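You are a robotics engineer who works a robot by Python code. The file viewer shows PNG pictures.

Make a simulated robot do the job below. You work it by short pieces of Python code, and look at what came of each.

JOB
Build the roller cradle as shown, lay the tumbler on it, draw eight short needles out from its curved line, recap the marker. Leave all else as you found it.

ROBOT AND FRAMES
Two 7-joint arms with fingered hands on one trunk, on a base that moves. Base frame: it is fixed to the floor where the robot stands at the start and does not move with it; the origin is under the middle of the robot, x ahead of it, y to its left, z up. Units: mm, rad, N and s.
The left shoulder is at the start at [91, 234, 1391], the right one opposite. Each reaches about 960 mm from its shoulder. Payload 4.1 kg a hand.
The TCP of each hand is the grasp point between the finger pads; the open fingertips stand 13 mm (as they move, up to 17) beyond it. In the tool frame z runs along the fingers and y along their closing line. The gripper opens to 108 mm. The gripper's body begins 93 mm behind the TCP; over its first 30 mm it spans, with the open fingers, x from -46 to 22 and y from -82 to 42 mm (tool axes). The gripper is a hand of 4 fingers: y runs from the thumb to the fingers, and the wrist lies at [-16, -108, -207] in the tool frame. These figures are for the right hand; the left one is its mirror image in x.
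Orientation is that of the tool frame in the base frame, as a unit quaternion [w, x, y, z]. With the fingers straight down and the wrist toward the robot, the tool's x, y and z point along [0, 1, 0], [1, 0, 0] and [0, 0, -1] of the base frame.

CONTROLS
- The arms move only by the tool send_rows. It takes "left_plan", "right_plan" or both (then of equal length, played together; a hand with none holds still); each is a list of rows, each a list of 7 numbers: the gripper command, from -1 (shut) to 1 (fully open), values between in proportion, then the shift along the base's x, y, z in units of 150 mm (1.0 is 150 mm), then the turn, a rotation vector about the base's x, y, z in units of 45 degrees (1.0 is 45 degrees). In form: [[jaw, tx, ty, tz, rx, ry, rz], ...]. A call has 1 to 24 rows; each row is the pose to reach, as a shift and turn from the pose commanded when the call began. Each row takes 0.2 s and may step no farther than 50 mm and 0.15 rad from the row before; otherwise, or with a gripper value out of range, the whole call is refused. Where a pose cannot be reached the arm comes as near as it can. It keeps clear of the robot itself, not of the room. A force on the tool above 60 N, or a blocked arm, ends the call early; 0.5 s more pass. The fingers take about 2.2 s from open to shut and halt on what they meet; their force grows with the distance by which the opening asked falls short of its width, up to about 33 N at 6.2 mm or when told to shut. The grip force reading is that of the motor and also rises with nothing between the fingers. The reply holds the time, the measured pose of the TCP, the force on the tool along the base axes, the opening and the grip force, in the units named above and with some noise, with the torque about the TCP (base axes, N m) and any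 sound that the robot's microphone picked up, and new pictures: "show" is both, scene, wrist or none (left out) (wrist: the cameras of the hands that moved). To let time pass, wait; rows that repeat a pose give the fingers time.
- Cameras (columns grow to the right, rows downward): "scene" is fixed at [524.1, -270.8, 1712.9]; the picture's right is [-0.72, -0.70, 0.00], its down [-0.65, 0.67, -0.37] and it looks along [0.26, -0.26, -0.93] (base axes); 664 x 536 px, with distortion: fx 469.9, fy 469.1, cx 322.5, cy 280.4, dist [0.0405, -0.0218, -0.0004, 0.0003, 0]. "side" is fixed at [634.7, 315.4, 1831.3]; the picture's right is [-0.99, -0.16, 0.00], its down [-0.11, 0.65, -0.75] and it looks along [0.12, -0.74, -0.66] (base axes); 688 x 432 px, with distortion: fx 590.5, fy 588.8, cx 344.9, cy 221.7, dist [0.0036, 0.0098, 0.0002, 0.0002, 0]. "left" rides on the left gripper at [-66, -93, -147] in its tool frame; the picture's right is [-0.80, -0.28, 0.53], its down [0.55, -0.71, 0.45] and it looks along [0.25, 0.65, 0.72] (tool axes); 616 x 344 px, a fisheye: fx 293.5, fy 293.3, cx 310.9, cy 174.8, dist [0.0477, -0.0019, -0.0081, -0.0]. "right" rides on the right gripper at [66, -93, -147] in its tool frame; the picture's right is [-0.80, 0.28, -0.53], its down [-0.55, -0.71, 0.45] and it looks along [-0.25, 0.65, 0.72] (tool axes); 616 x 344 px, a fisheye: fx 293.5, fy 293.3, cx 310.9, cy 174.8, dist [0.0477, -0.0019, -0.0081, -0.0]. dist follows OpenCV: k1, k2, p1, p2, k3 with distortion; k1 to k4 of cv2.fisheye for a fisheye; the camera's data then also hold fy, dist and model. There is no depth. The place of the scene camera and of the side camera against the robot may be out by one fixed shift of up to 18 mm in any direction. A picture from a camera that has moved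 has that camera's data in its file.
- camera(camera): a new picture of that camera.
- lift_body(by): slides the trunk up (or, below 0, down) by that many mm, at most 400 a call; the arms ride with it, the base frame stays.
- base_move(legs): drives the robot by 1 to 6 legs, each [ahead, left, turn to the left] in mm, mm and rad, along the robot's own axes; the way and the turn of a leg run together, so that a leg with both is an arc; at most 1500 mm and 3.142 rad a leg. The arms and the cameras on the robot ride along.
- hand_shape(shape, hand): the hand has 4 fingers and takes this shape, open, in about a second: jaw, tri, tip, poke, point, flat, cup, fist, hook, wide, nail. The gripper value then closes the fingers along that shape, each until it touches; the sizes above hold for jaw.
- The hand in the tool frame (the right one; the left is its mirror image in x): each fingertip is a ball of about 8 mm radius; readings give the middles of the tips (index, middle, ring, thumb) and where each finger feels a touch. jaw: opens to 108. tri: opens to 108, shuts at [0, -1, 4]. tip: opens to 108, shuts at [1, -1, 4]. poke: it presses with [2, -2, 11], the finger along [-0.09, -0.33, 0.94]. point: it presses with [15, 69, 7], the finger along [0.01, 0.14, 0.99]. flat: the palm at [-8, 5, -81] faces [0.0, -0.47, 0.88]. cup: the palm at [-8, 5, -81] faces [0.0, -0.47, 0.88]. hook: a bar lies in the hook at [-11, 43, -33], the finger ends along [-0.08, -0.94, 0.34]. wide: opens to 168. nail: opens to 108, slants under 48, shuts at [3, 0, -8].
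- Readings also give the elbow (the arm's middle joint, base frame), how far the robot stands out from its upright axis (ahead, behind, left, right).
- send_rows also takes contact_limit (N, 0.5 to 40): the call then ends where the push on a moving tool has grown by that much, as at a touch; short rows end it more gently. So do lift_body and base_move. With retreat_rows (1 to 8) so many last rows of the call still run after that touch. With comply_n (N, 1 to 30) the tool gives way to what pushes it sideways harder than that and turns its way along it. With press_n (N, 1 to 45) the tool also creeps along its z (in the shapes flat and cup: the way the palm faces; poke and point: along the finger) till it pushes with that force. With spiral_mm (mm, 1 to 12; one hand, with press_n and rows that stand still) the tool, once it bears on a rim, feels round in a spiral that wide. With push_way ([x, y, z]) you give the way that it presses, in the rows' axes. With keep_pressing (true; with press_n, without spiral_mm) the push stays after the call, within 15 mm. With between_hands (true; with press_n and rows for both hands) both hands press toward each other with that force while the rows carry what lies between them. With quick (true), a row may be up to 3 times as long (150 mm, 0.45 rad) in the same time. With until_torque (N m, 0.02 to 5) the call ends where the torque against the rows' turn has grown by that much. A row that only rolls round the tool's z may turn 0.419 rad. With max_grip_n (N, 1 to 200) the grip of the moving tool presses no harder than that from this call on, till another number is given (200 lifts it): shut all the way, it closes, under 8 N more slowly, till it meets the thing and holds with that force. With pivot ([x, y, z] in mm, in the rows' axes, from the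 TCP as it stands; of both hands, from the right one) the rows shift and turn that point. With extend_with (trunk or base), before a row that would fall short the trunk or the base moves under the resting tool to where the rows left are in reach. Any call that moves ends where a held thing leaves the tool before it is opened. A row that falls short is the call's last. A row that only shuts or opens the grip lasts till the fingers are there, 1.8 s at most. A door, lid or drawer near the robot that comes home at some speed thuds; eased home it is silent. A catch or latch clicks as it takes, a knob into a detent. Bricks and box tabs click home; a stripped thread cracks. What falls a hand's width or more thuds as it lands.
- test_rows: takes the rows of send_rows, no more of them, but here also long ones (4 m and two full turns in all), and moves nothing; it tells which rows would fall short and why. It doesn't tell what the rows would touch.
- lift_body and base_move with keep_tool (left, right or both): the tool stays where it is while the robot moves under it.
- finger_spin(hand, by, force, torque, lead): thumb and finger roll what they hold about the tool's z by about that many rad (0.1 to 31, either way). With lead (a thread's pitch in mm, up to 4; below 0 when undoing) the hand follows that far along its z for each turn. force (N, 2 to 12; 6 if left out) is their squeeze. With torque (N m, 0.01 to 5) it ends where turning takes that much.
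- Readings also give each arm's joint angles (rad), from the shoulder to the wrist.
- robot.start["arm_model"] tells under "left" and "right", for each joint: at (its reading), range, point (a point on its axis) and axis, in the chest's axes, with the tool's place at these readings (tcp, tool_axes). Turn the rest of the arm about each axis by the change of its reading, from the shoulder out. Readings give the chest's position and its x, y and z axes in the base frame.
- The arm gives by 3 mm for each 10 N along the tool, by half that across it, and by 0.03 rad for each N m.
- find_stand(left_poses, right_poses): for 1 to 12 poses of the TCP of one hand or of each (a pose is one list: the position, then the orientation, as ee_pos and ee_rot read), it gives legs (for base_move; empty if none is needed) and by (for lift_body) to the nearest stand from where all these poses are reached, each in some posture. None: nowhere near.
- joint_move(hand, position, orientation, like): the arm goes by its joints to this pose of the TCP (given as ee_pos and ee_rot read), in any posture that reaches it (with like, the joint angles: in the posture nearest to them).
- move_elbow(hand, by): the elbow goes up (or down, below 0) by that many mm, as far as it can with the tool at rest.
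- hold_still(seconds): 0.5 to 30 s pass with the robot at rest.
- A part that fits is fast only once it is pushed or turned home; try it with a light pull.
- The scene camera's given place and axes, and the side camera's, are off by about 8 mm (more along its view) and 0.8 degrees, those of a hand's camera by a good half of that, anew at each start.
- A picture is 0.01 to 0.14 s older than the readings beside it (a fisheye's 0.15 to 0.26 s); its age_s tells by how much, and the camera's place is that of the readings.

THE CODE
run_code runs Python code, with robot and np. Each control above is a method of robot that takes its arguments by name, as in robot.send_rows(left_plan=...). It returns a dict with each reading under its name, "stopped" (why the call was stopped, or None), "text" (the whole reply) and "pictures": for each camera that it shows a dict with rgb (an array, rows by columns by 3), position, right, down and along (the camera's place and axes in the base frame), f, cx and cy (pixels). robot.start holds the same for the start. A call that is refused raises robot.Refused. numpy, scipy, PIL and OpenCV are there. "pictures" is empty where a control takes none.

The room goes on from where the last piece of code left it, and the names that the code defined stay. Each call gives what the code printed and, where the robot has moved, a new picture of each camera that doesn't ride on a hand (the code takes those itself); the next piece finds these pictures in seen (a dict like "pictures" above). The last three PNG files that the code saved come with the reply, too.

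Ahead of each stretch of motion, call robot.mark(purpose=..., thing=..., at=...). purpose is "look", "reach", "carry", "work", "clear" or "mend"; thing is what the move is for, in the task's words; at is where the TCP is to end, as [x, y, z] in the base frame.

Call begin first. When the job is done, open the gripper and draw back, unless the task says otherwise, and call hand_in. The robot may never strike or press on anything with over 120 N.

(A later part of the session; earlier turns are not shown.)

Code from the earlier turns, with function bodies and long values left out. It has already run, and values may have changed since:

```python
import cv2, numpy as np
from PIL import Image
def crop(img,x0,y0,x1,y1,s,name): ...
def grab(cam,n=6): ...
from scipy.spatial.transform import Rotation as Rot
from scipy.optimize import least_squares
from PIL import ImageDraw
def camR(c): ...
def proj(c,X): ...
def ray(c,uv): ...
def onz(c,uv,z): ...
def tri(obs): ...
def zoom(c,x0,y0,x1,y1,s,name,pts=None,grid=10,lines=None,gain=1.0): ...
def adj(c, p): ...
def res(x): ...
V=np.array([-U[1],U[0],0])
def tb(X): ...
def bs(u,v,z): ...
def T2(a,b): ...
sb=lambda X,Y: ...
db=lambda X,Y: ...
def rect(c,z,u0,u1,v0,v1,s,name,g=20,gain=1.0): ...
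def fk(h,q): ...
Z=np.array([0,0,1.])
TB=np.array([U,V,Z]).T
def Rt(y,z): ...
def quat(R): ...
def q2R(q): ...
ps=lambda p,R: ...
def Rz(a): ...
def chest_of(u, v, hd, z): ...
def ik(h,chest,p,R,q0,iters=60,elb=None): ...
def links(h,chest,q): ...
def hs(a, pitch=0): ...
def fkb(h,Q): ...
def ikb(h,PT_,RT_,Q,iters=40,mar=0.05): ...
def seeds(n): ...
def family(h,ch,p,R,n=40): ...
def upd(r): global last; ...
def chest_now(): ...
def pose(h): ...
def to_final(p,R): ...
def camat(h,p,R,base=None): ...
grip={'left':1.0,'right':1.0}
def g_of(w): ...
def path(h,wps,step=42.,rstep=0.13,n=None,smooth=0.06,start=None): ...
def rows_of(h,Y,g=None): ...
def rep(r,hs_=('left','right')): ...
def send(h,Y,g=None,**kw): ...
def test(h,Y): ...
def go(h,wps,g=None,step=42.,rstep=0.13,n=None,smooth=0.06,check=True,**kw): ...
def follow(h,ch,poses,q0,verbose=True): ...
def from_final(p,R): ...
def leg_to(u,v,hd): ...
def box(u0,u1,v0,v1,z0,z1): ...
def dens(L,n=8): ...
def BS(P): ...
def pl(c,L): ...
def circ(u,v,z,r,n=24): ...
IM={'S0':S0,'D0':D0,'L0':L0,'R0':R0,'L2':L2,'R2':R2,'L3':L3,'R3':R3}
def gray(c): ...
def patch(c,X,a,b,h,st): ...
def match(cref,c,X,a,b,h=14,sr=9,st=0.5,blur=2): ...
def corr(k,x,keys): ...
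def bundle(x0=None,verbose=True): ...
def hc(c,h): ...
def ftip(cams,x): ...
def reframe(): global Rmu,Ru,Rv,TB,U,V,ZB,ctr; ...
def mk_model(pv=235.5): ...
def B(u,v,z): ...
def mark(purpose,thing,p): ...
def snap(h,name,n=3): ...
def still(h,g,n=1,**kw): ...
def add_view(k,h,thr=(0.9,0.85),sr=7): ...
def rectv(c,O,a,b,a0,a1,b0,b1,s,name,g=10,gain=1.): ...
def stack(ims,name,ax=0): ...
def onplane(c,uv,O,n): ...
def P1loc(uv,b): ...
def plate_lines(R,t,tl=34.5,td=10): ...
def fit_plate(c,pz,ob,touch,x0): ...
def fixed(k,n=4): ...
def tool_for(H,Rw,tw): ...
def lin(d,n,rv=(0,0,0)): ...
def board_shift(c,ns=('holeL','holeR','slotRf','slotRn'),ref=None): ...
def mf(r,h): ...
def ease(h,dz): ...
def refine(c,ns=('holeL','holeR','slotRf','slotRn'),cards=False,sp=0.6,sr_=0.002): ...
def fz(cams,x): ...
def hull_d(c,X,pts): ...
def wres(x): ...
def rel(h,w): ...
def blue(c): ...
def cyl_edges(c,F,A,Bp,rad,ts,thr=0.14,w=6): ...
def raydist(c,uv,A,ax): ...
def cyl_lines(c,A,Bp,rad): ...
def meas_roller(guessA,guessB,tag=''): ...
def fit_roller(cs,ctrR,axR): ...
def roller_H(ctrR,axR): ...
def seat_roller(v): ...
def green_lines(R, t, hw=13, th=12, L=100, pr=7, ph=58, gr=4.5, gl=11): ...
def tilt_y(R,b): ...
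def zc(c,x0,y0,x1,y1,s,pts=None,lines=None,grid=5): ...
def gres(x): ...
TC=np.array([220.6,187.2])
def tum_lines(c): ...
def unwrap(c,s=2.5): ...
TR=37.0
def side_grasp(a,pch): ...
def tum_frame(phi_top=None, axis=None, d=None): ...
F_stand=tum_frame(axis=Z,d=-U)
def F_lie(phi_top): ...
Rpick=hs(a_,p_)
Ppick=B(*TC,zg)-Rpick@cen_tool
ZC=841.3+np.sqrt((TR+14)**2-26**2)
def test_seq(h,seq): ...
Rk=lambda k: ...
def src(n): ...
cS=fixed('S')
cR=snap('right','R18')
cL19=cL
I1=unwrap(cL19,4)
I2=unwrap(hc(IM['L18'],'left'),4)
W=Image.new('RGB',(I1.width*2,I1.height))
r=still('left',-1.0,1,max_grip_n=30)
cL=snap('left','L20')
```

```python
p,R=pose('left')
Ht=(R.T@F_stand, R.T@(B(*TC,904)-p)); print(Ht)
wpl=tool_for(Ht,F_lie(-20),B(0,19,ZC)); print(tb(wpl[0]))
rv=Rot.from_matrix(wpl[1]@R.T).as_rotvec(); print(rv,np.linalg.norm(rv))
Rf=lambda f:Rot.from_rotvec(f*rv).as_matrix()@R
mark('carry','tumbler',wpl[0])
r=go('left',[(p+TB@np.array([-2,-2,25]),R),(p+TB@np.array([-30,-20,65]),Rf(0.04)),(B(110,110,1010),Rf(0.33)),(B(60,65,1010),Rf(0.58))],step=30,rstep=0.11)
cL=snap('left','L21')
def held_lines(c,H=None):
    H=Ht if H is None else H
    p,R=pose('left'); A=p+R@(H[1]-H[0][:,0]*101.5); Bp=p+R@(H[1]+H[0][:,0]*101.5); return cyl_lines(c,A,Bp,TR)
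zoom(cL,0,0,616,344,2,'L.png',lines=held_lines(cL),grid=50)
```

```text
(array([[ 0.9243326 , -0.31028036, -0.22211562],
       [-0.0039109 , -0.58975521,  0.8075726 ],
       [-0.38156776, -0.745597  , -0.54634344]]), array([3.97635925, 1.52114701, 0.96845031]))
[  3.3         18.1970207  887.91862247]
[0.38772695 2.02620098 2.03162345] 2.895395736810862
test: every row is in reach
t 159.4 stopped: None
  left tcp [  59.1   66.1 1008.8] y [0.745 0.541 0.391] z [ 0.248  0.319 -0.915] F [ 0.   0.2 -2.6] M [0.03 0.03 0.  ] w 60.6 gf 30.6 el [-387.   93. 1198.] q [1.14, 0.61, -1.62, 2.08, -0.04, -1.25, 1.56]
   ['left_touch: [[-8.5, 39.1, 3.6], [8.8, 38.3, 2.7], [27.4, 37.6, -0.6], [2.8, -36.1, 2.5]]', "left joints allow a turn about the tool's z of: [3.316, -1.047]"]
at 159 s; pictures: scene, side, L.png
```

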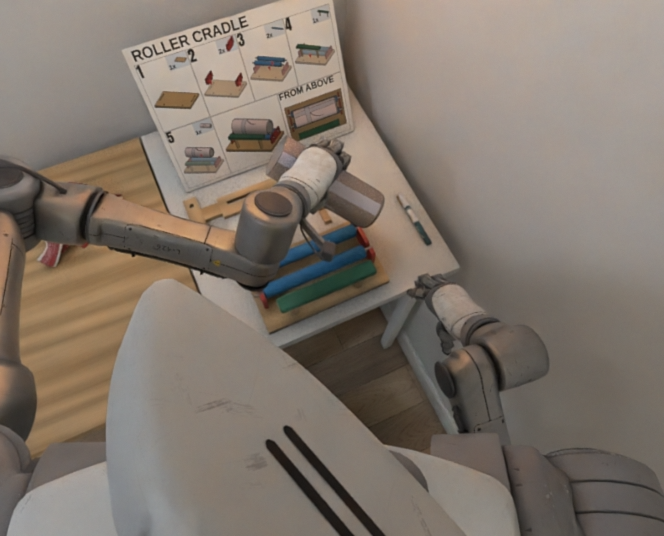

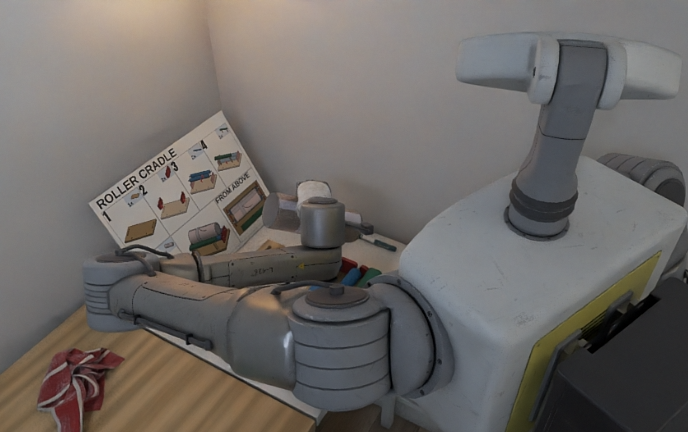

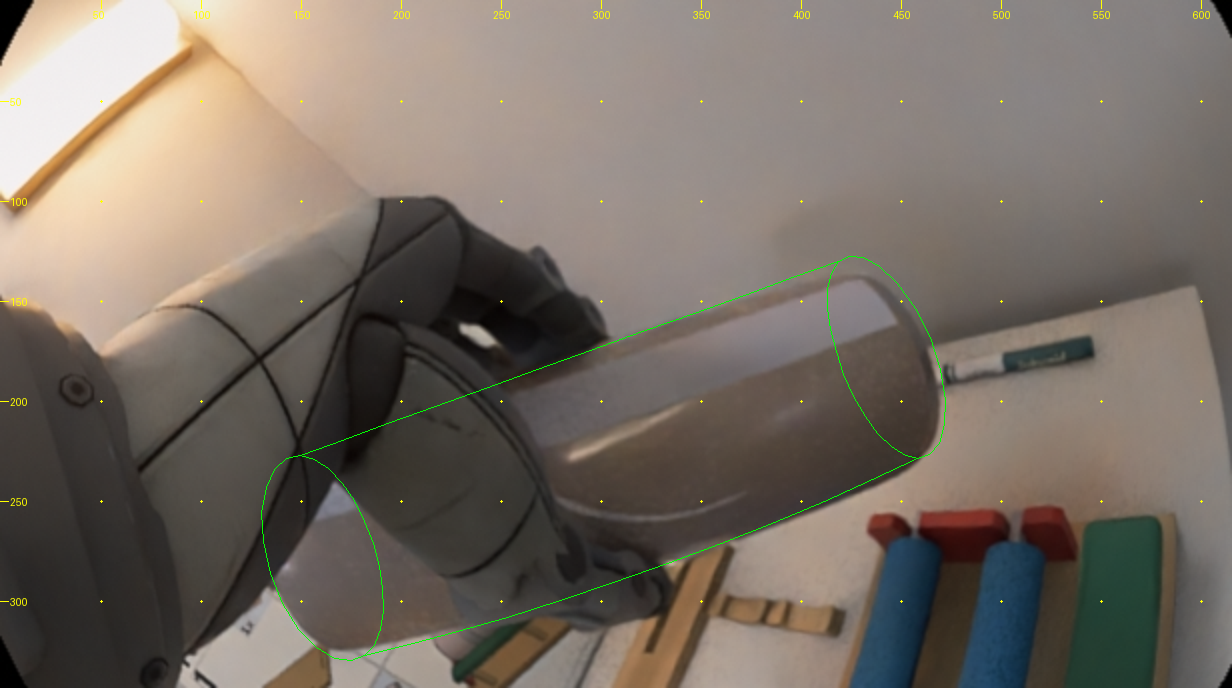

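```python
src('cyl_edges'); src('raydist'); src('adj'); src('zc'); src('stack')
cS=fixed('S'); cD=fixed('D'); cR=snap('right','R21')
a=zc(cS,250,120,410,250,5,lines=held_lines(cS),grid=20); b=zc(cD,240,160,400,260,5,lines=held_lines(cD),grid=20)
stack([a,b],'A.png',0)
zoom(cL,130,110,500,344,4,'L.png',lines=held_lines(cL),grid=20,gain=1.3)
```

```text
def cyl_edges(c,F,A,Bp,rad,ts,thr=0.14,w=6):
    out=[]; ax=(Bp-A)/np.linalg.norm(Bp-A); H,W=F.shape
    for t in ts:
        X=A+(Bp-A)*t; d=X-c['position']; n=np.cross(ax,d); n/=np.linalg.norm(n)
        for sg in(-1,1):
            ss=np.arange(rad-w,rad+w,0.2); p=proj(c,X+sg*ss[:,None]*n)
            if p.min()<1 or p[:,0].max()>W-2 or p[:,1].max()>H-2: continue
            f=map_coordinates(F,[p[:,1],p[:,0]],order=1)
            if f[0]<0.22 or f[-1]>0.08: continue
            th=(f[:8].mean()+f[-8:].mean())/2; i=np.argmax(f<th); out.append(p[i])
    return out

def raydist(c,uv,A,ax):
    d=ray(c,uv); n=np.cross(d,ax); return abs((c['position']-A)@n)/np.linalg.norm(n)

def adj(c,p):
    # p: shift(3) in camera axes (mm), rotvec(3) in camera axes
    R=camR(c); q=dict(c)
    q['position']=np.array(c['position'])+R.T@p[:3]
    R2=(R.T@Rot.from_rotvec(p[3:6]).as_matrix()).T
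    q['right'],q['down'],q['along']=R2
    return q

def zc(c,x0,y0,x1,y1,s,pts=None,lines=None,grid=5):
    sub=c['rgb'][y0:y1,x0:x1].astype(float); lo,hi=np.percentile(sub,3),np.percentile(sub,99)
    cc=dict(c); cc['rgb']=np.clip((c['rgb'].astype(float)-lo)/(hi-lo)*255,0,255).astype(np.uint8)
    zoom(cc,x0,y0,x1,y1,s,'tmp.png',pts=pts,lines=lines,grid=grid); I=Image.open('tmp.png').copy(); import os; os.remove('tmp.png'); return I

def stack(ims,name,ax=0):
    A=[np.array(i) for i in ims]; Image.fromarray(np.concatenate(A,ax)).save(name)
at 159 s; pictures: A.png, L.png
```

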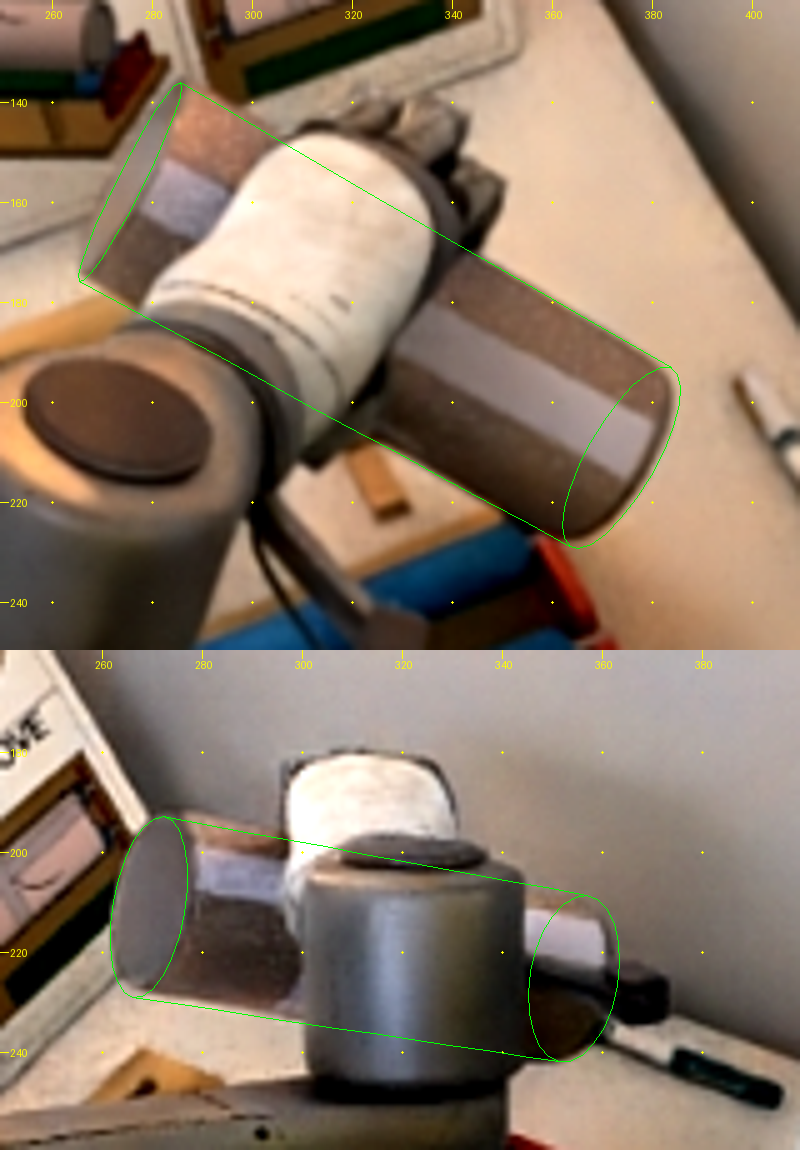

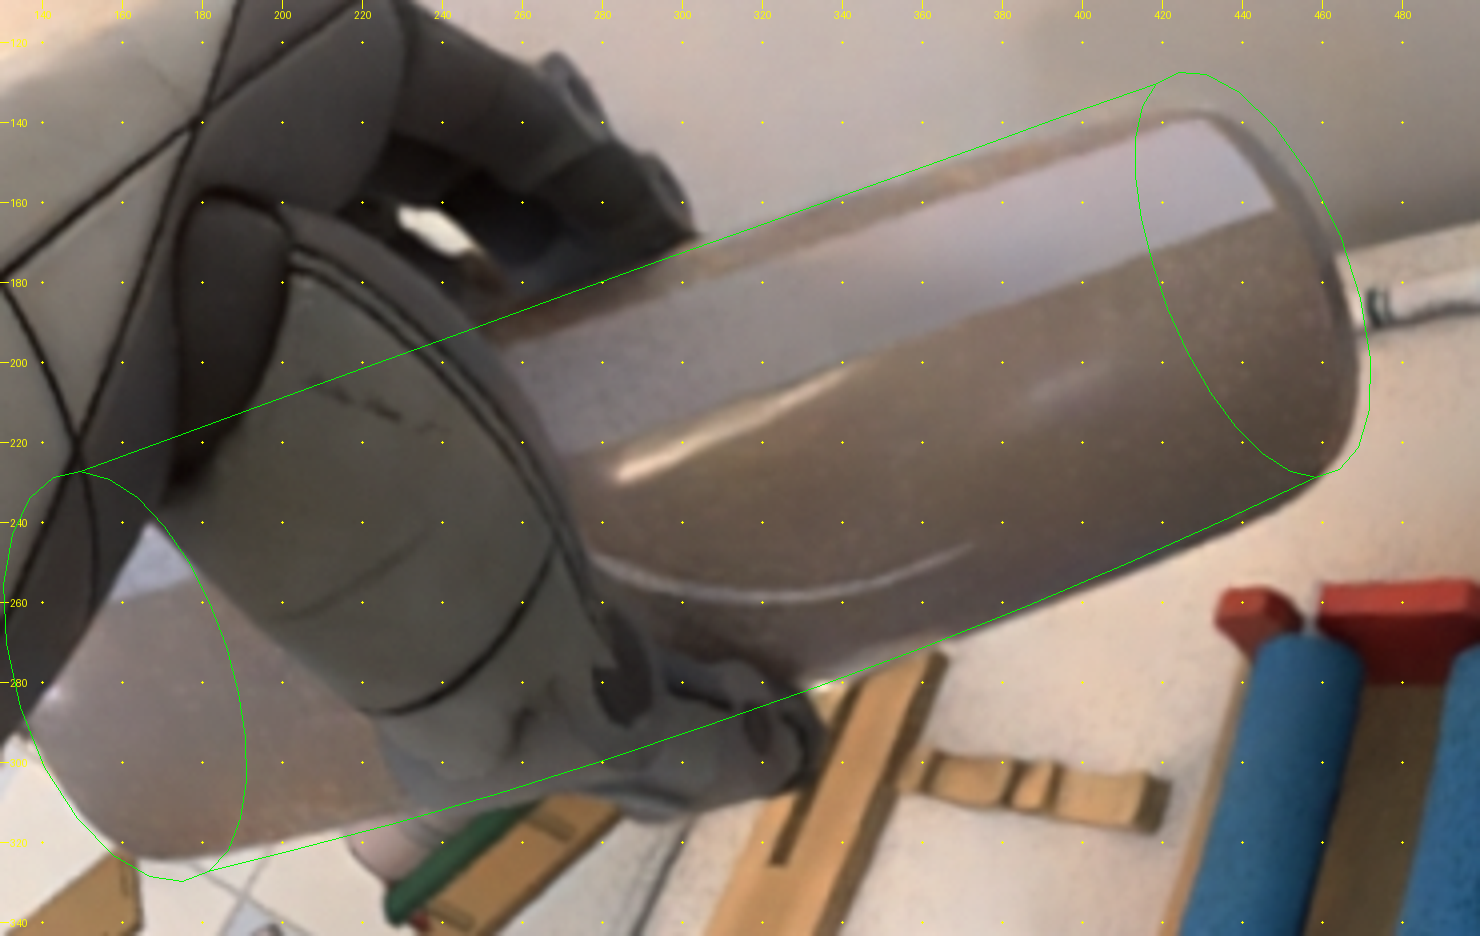

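```python
def fit_held(obs,H0,free_r=True):
    p,R=pose('left')
    def Hof(x): return (Rot.from_rotvec(H0[0]@np.r_[0,x[2:4]]).as_matrix()@H0[0], H0[1]+H0[0]@np.r_[0,x[:2]])
    def res(x):
        H=Hof(x); A=p+R@H[1]; ax=R@H[0][:,0]; o=[]
        for c,uv,sg in obs: o.append((raydist(c,uv,A,ax)-x[4])/sg)
        return np.r_[o,x[:2]/2,x[2:4]/0.05,(x[4]-37)/0.7]
    s=least_squares(res,np.r_[0,0,0,0,37.]); print(s.x.round(3),s.fun.round(1)); return Hof(s.x)
obs=[(cL,uv,0.4) for uv in [(310,168.5),(360,153),(400,142),(420,137.5),(370,269),(400,257.5),(440,241),(220,315),(190,322)]]
obs+=[(cS,uv,1.0) for uv in [(350,173.5),(375,188),(335,211),(352,221.5),(295,142.5),(272,179)]]
Ht1=fit_held(obs,Ht); print(Ht1)
zoom(cL,130,110,500,344,3,'L.png',lines=held_lines(cL,Ht1),grid=20,gain=1.3)
wpl=tool_for(Ht1,F_lie(-20),B(0,19,ZC)); print(tb(wpl[0]), (TB.T@wpl[1]).round(3))
# fingertip places at the set-down, with the hand opened by 7 mm a side
for t in ([-8.5,50,4.5],[10.7,50,4.3],[27.3,50,0],[3.8,-48,2.5]): print(tb(wpl[0]+wpl[1]@np.array(t)).round(1))
```

```text
[ 0.723  0.918 -0.052  0.095 36.903] [-0.   1.6  0.8 -1.3  0.5  0.6  0.7 -0.  -0.1 -0.3 -0.1 -3.1 -0.8 -2.  -0.6  0.4  0.5 -1.   1.9 -0.1]
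(array([[ 0.87810127, -0.39577909, -0.26888117],
       [-0.01789123, -0.58872102,  0.80813827],
       [-0.47814022, -0.70481662, -0.52403765]]), array([ 3.54797894,  1.83630962, -0.07251408]))
[  3.11730286  17.6337087  887.26793369] [[-0.878  0.018  0.478]
 [-0.117  0.961 -0.251]
 [-0.464 -0.277 -0.842]]
[ 13.6  65.5 873.6]
[ -3.3  63.3 864.8]
[-20.   62.5 860.8]
[  0.1 -29.6 896.7]
at 159 s; pictures: L.png
```

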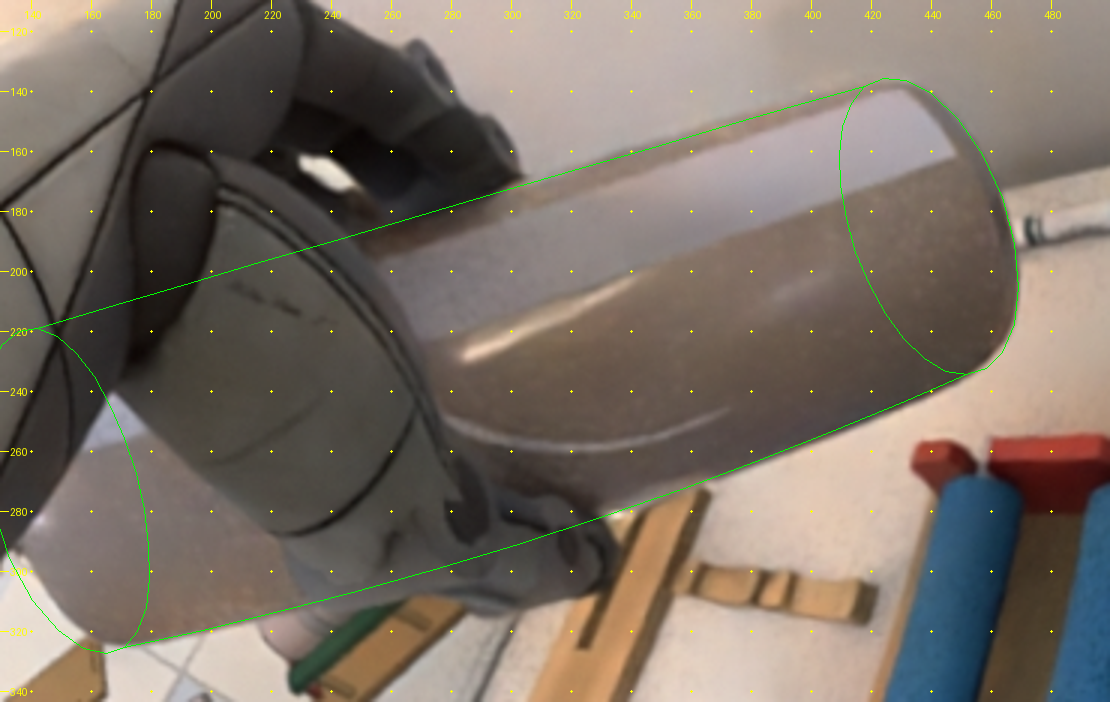

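```python
Hm=(Rot.from_rotvec(0.5*Rot.from_matrix(Ht1[0]@Ht[0].T).as_rotvec()).as_matrix()@Ht[0],(Ht[1]+Ht1[1])/2)
wpl=tool_for(Hm,F_lie(-20),B(0,19,ZC)); p,R=pose('left')
rv2=Rot.from_matrix(wpl[1]@R.T).as_rotvec(); print(rv2)
r=go('left',[(B(20,32,985),Rot.from_rotvec(0.65*rv2).as_matrix()@R),(wpl[0]+Z*35,wpl[1])],step=25,rstep=0.11)
cL=snap('left','L22'); cR=snap('right','R22'); cS=fixed('S'); cD=fixed('D')
a=zc(cS,230,190,400,320,6,lines=held_lines(cS,Hm),grid=20); a.save('A.png')
zoom(cL,100,90,560,344,3,'L.png',lines=held_lines(cL,Hm),grid=20,gain=1.3)
zoom(cR,80,0,400,160,4,'R.png',lines=held_lines(cR,Hm),grid=20,gain=1.5)
```

```text
[0.11811204 0.89653855 0.83534757]
test: every row is in reach
t 162.5 stopped: None
  left tcp [  3.9  16.1 923.8] y [ 0.008  0.961 -0.275] z [ 0.436 -0.251 -0.864] F [ 0.6 -0.6 -3.6] M [-0.04  0.06  0.02] w 61.4 gf 29.4 el [-433.   26. 1081.] q [0.76, 0.56, -1.28, 2.14, 0.36, -1.51, 2.2]
   ['left_touch: [[-8.7, 37.9, 4.2], [9.1, 38.1, 2.6], [26.7, 38.6, -1.6], [4.4, -35.8, 1.9]]', "left joints allow a turn about the tool's z of: [6.283, -1.047]"]
at 163 s; pictures: scene, side, A.png, L.png, R.png
```

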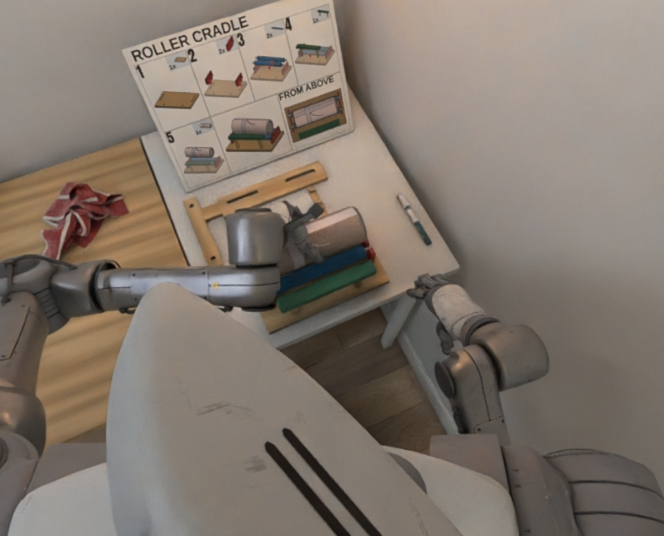

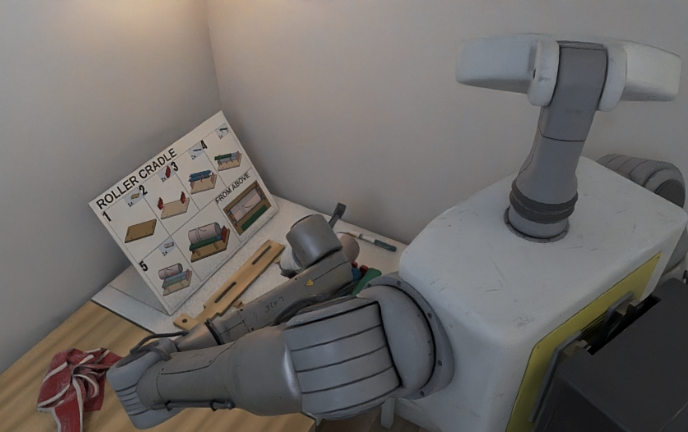

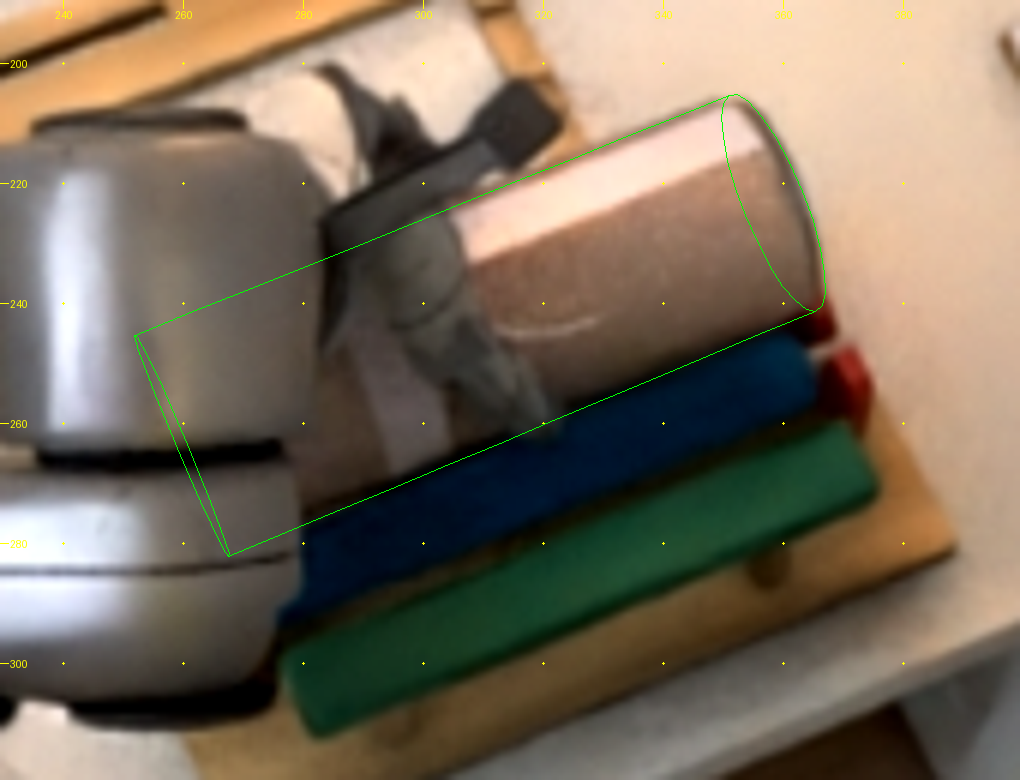

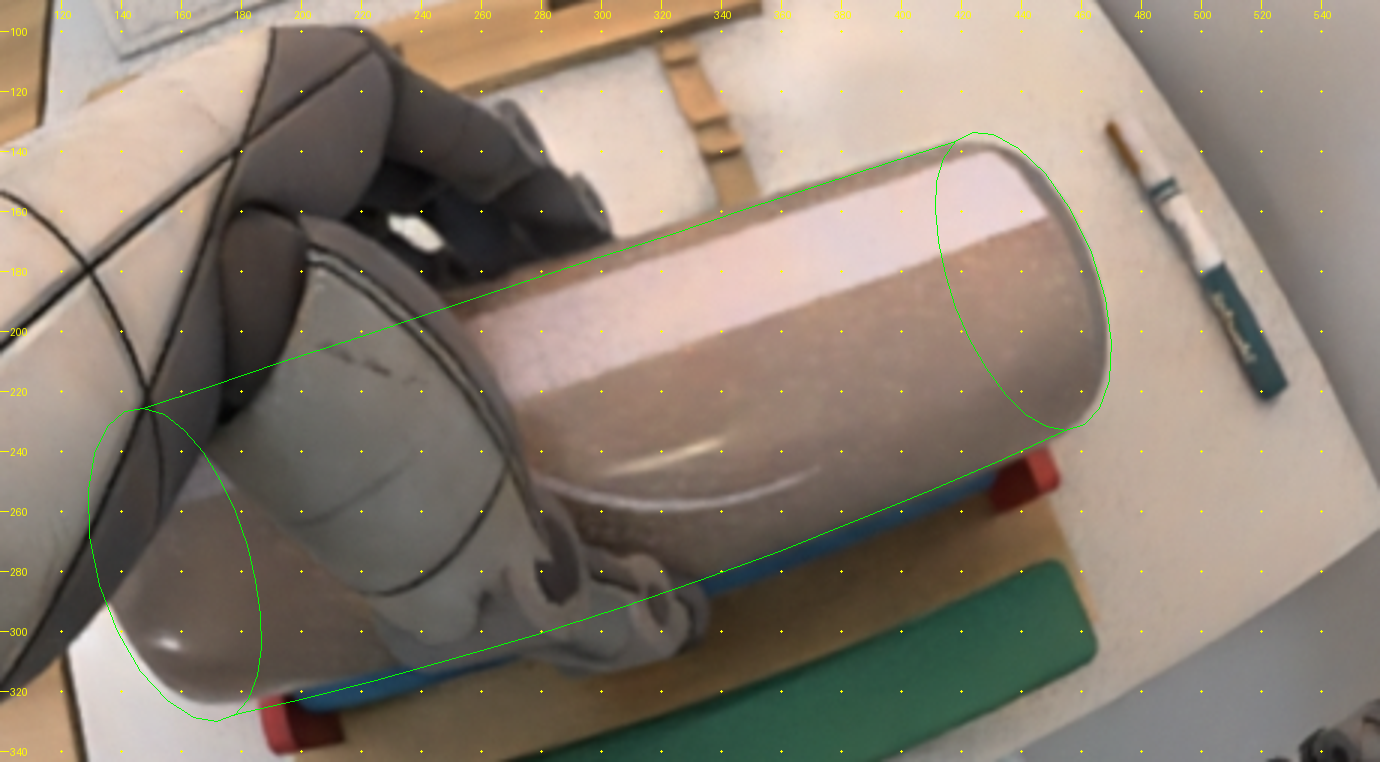

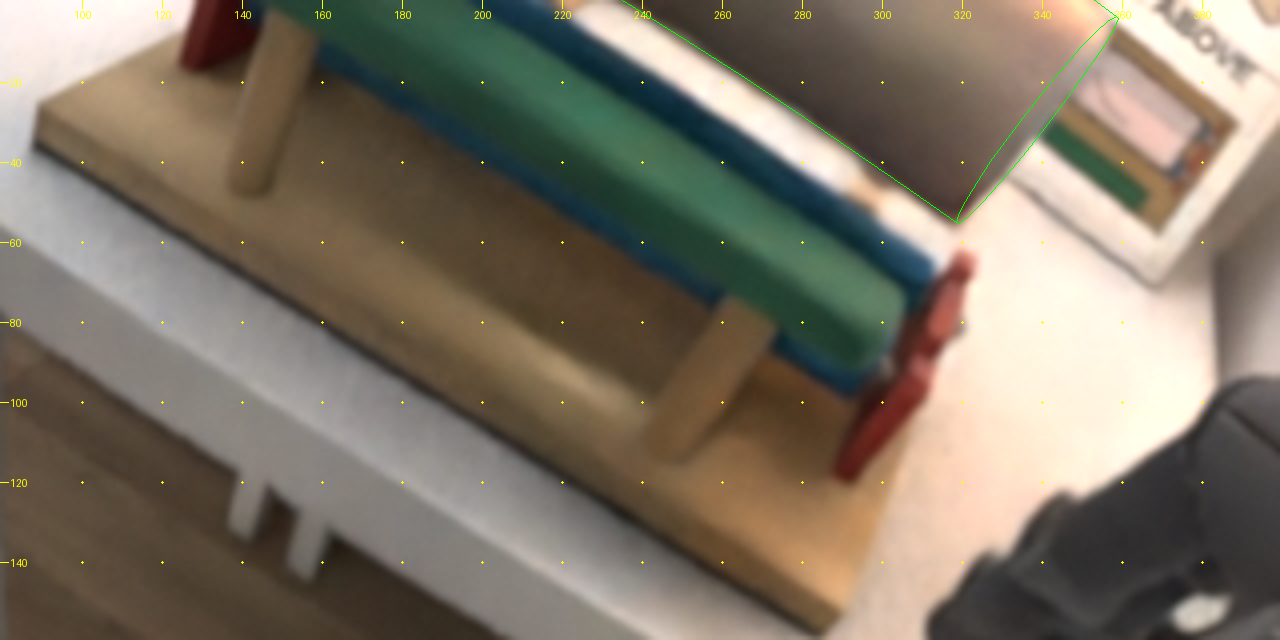

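```python
obs=[(cL,uv,0.6) for uv in [(310,168.5),(360,154),(400,142),(420,137.5),(370,270),(400,257.5),(440,241),(220,316),(190,322)]]
obs+=[(cS,uv,0.8) for uv in [(325,216),(345,208),(335,253.5),(355,245.5),(290,270.5)]]
obs+=[(cR,uv,0.6) for uv in [(245,6.5),(270,22),(295,38),(312,49.5)]]
H2=fit_held(obs,Hm)
p,R=pose('left'); print('centre',tb(p+R@H2[1]).round(1),'axis',(TB.T@R@H2[0][:,0]).round(3))
wpl=tool_for(H2,F_lie(-21),B(0,19,ZC)); print(tb(wpl[0]), rel('left',wpl).round(3))
```

```text
[-0.535  0.978 -0.015 -0.015 36.815] [ 1.5  0.4 -0.1 -1.9  0.9 -0.3 -0.5  1.4  0.5 -0.3  0.2 -0.6 -0.5 -2.9  1.7  0.8 -0.4 -1.  -0.3  0.5 -0.3 -0.3 -0.3]
centre [  0.7  18.3 921.2] axis [-1.     0.015 -0.014]
[  3.24774297  16.8302431  887.69749934] [  0.926   0.301 -36.103   0.008  -0.018   0.015]
at 163 s; pictures: none, as the robot has not moved
```

```python
mark('carry','tumbler',wpl[0])
r=go('left',[(wpl[0]+Z*5,wpl[1])],step=14,check=False)
print(r.get('heard'))
r=send('left',lin((0,0,-8),8),contact_limit=2.2); print(r.get('heard'))
cL=snap('left','L23'); cR=snap('right','R23'); cS=fixed('S')
zoom(cL,100,90,560,344,3,'L.png',lines=held_lines(cL,H2),grid=20,gain=1.3)
zoom(cR,80,0,400,160,4,'R.png',lines=held_lines(cR,H2),grid=20,gain=1.5)
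p,R=pose('left'); print('centre',tb(p+R@H2[1]).round(1),'axis',(TB.T@R@H2[0][:,0]).round(3))
```

```text
t 163.8 stopped: None
  left tcp [  4.5  17.1 892.9] y [-0.005  0.964 -0.266] z [ 0.429 -0.238 -0.871] F [-0.7  0.3 -3.1] M [-0.    0.04 -0.01] w 61.4 gf 29.9 el [-430.   15. 1065.] q [0.73, 0.54, -1.32, 2.08, 0.3, -1.46, 2.22]
   ['left_touch: [[-9.0, 39.2, 3.8], [10.0, 38.1, 2.8], [27.0, 37.9, -1.5], [3.6, -36.4, 2.2]]', "left joints allow a turn about the tool's z of: [6.283, -1.047]"]
None
t 166.1 stopped: stopped in row 8 (left hand): the force on the tool changed by as much as was asked; the commanded pose now lies on the row's line, as far along as the tool got
  left tcp [  3.8  16.3 886.9] y [-0.01   0.965 -0.262] z [ 0.423 -0.234 -0.876] F [-0.8  0.1 -2.8] M [-0.01 -0.01 -0.01] w 60.5 gf 29.6 el [-431.   18. 1066.] q [0.72, 0.54, -1.32, 2.06, 0.29, -1.46, 2.21]
   ['left_touch: [[-9.8, 39.7, 3.7], [8.8, 37.5, 3.1], [27.7, 37.2, -1.3], [4.8, -36.1, 2.1]]', "left joints allow a turn about the tool's z of: [6.283, -1.047]", "stopped in row 8 (left hand): the force on the tool changed by as much as was asked; the commanded pose now lies on the row's line, as far along as the tool got"]
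None
centre [  0.5  18.4 884.4] axis [-1.     0.001  0.005]
at 166 s; pictures: scene, side, L.png, R.png
```

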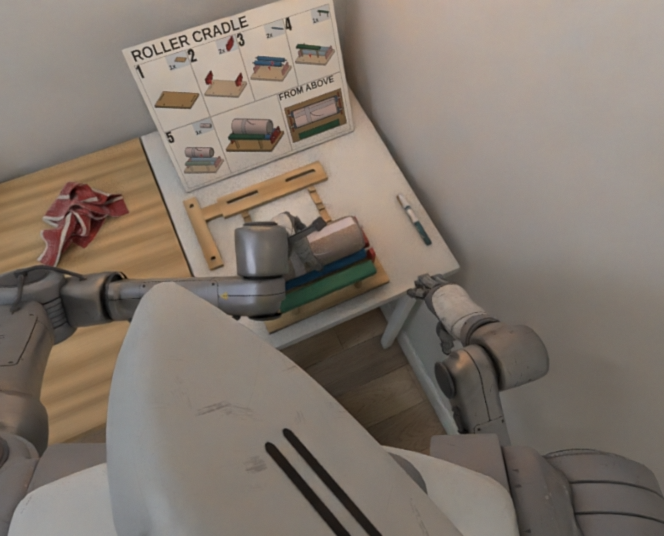

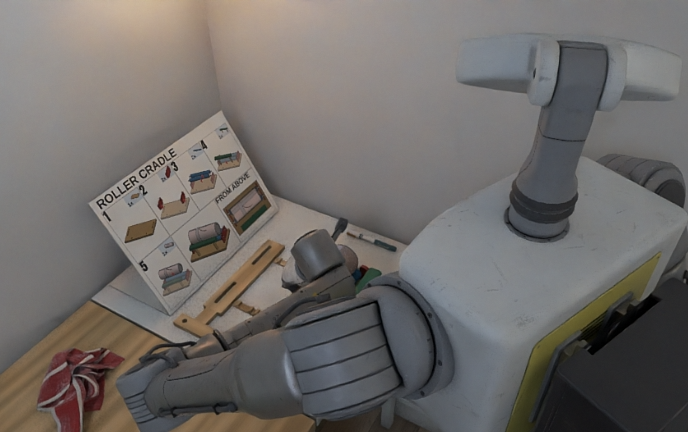

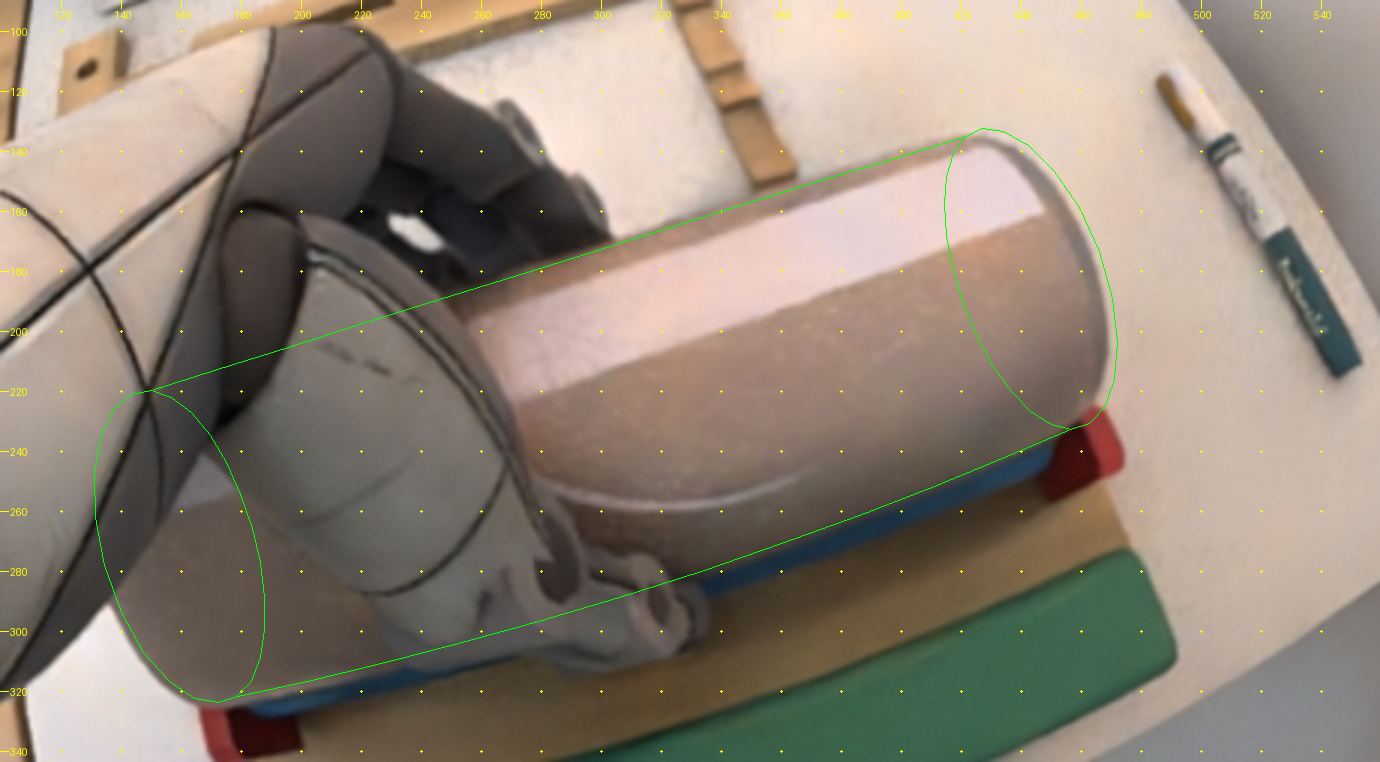

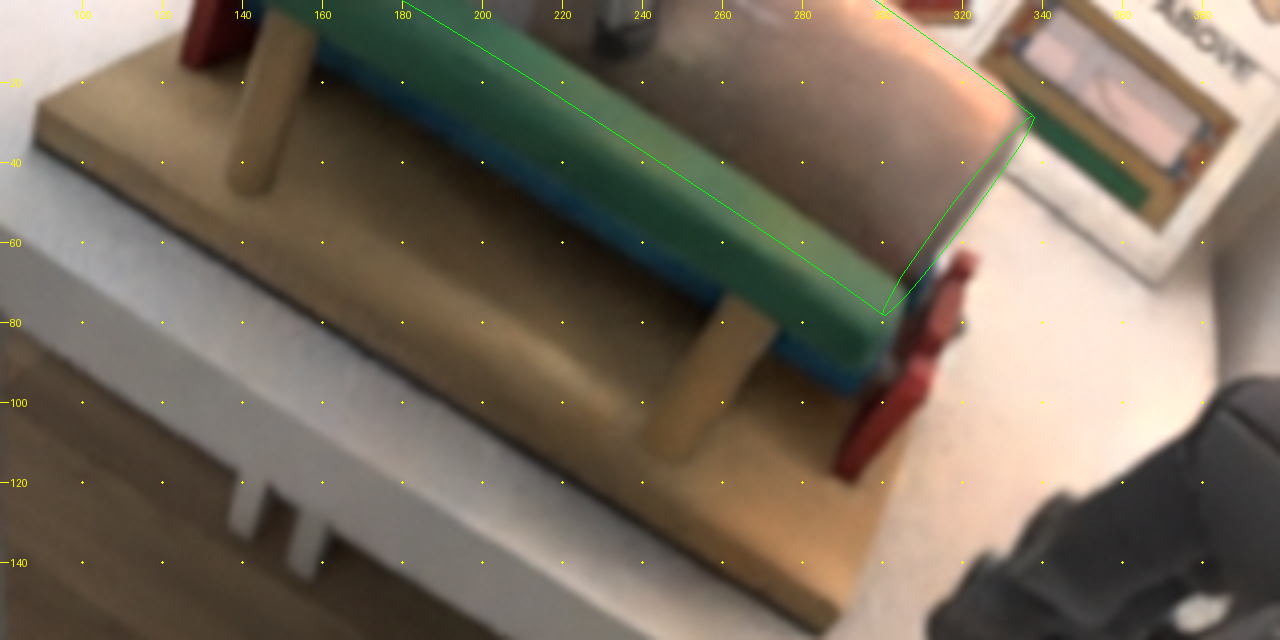

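```python
f,r=ease('left',-1.5); print(r['text'][:420])
```

```text
dz -1.5 z 885.7 F [-0.21  0.33  1.15] [-0.3  1.   2.4] None None
t: 167.4
left_ee_pos: [822.2, -532.0, 885.7]
left_ee_rot: [0.016, 0.778, 0.577, -0.249]
left_force: [1.0, -0.1, 2.4]
left_mean force: [0.38, 0.08, 1.15]
left_moment: [0.0, 0.03, -0.06]
left_width: 60.7
left_gripper_force: 29.8
left_shape: jaw
left_fingertips: [[-8.3, 42.9, 4.7], [10.0, 43.3, 4.4], [26.6, 41.6, 0.2], [3.8, -40.8, 2.5]]
left_touch: [[-8.6, 39.3, 4.3], [8.5, 37.8, 3.2], [26.5, 36.8, -0.6], [3.5, -36.4,
at 167 s; pictures: scene, side
```

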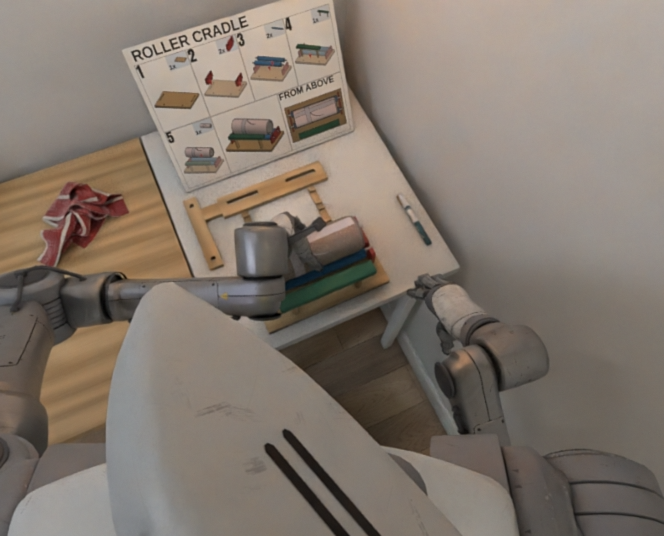

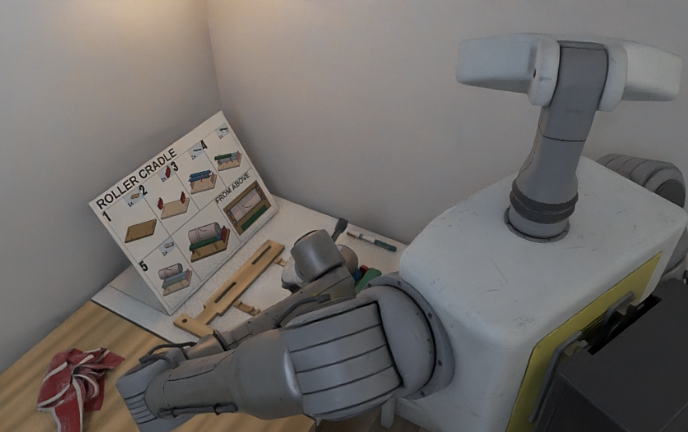

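```python
mark('clear','tumbler',pose('left')[0])
r=still('left',g_of(90),1); print(r.get('heard'), r['left_fingertips'])
p,R=pose('left')
for t in r['left_fingertips']: print(tb(p+R@np.array(t)).round(1))
cL=snap('left','L24')
def lie_lines(c,u0=0.,vc=19.,zc_=None): 
    z=ZC if zc_ is None else zc_
    return cyl_lines(c,B(u0-101.5,vc,z),B(u0+101.5,vc,z),TR)
zoom(cL,100,90,560,344,3,'L.png',lines=lie_lines(cL),grid=20,gain=1.3)
```

```text
t 169.5 stopped: None
  left tcp [  4.1  16.  885.7] y [-0.013  0.965 -0.261] z [ 0.424 -0.231 -0.875] F [ 0.8 -0.5 -0.1] M [-0.01 -0.04  0.  ] w 89.2 gf 0.1 el [-432.   16. 1064.] q [0.72, 0.53, -1.32, 2.06, 0.29, -1.46, 2.21]
   ['left_mean force: [0.35, 0.05, -0.05]', 'right_mean force: [0.04, -0.05, -0.06]', "left joints allow a turn about the tool's z of: [6.283, -1.047]"]
None [[-9.2, 53.0, 4.2], [9.2, 53.5, 3.6], [26.7, 53.8, -0.3], [5.9, -52.7, 2.1]]
[ 13.6  67.3 871.9]
[ -3.4  65.6 864.8]
[-20.9  64.7 861. ]
[  0.3 -36.1 895.2]
at 170 s; pictures: scene, side, L.png
```

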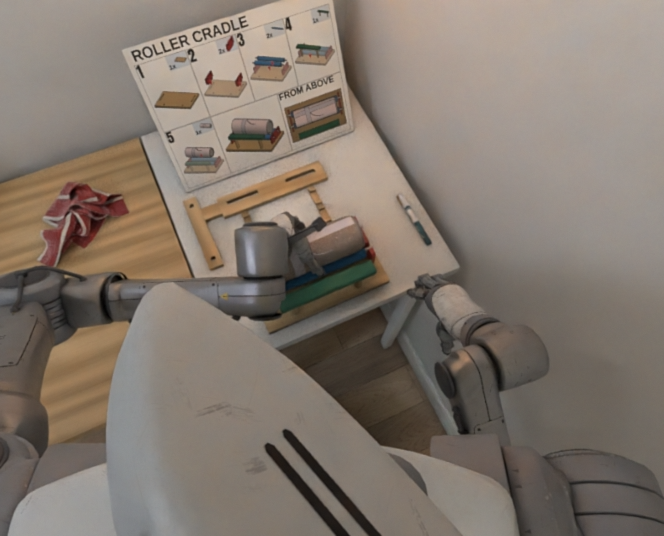

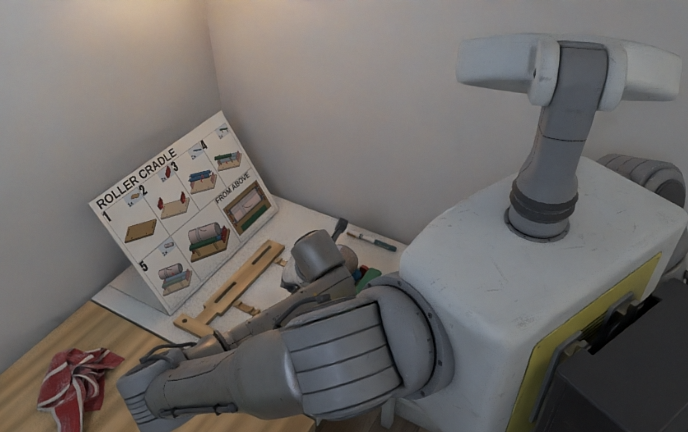

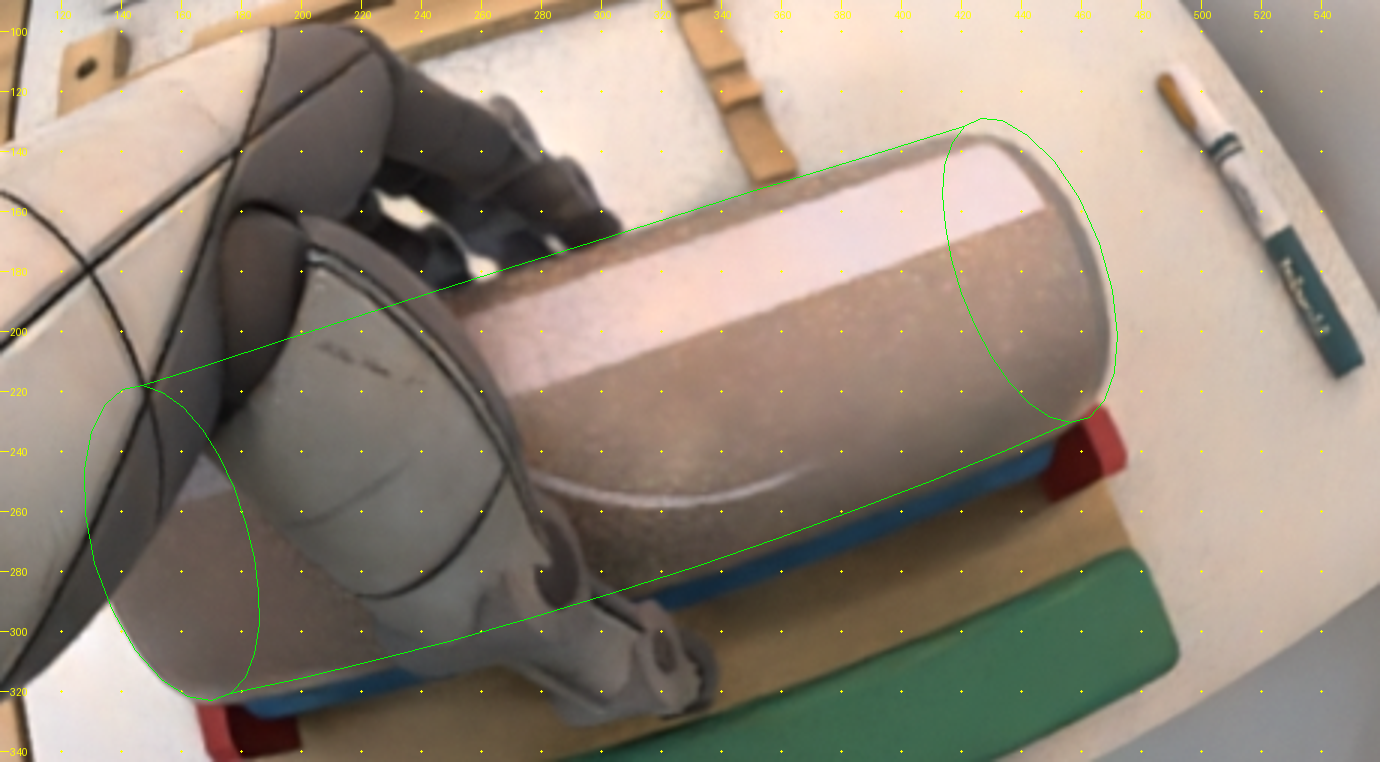

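```python
TV,TZ=18.3,884.0
def surf(u,s,off=0.,rad=None):
    # s: arc length from the top, + toward the robot (-v)
    rad=TR if rad is None else rad
    u=np.asarray(u,float); a=np.asarray(s,float)/TR
    return BS(np.stack([u+0*a,TV-(rad+off)*np.sin(a)+0*u,TZ+(rad+off)*np.cos(a)+0*u],-1).reshape(-1,3))
def nrm(s): a=s/TR; return -np.sin(a)*V+np.cos(a)*Z
def unl_arr(c,u0,u1,s0,s1,k):
    UU,SS=np.meshgrid(np.arange(u0,u1,1/k),np.arange(s0,s1,1/k)); X=surf(UU,SS); a=SS.ravel()/TR
    N=np.outer(-np.sin(a),V)+np.outer(np.cos(a),Z); vis=((c['position']-X)*N).sum(1)>0
    p=proj(c,X).astype(np.float32); p[~vis]=-10; p=p.reshape(*UU.shape,2)
    return cv2.remap(c['rgb'].astype(np.float32),p[...,0],p[...,1],cv2.INTER_CUBIC)
def unl(c,u0=-60,u1=110,s0=-50,s1=60,k=6,gain=1.3,pts=None,lines=None,off=0,grid=10):
    I=Image.fromarray(np.clip((unl_arr(c,u0,u1,s0,s1,k)-off)*gain,0,255).astype(np.uint8)); d=ImageDraw.Draw(I)
    T=lambda u,s:((u-u0)*k,(s-s0)*k)
    for u in range(int(np.ceil(u0/10)*10),u1,10):
        d.text((T(u,0)[0]-6,0),str(u),fill=(255,255,0))
        if grid:
          for s in range(int(np.ceil(s0/10)*10),s1,10):
            x,y=T(u,s); d.ellipse([x-1,y-1,x+1,y+1],fill=(255,255,0))
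    for s in range(int(np.ceil(s0/10)*10),s1,10): d.text((0,T(0,s)[1]-5),str(s),fill=(255,255,0))
    if pts is not None:
        for u,s in pts:
            x,y=T(u,s); d.line([(x-4,y),(x+4,y)],fill=(0,255,255)); d.line([(x,y-4),(x,y+4)],fill=(0,255,255))
    if lines is not None:
        for L in lines: d.line([T(*q) for q in L],fill=(0,255,0))
    return I
cS=fixed('S')
stack([unl(cL,k=5),unl(cS,k=5)],'U.png',0)
```

```text
at 170 s; pictures: U.png
```

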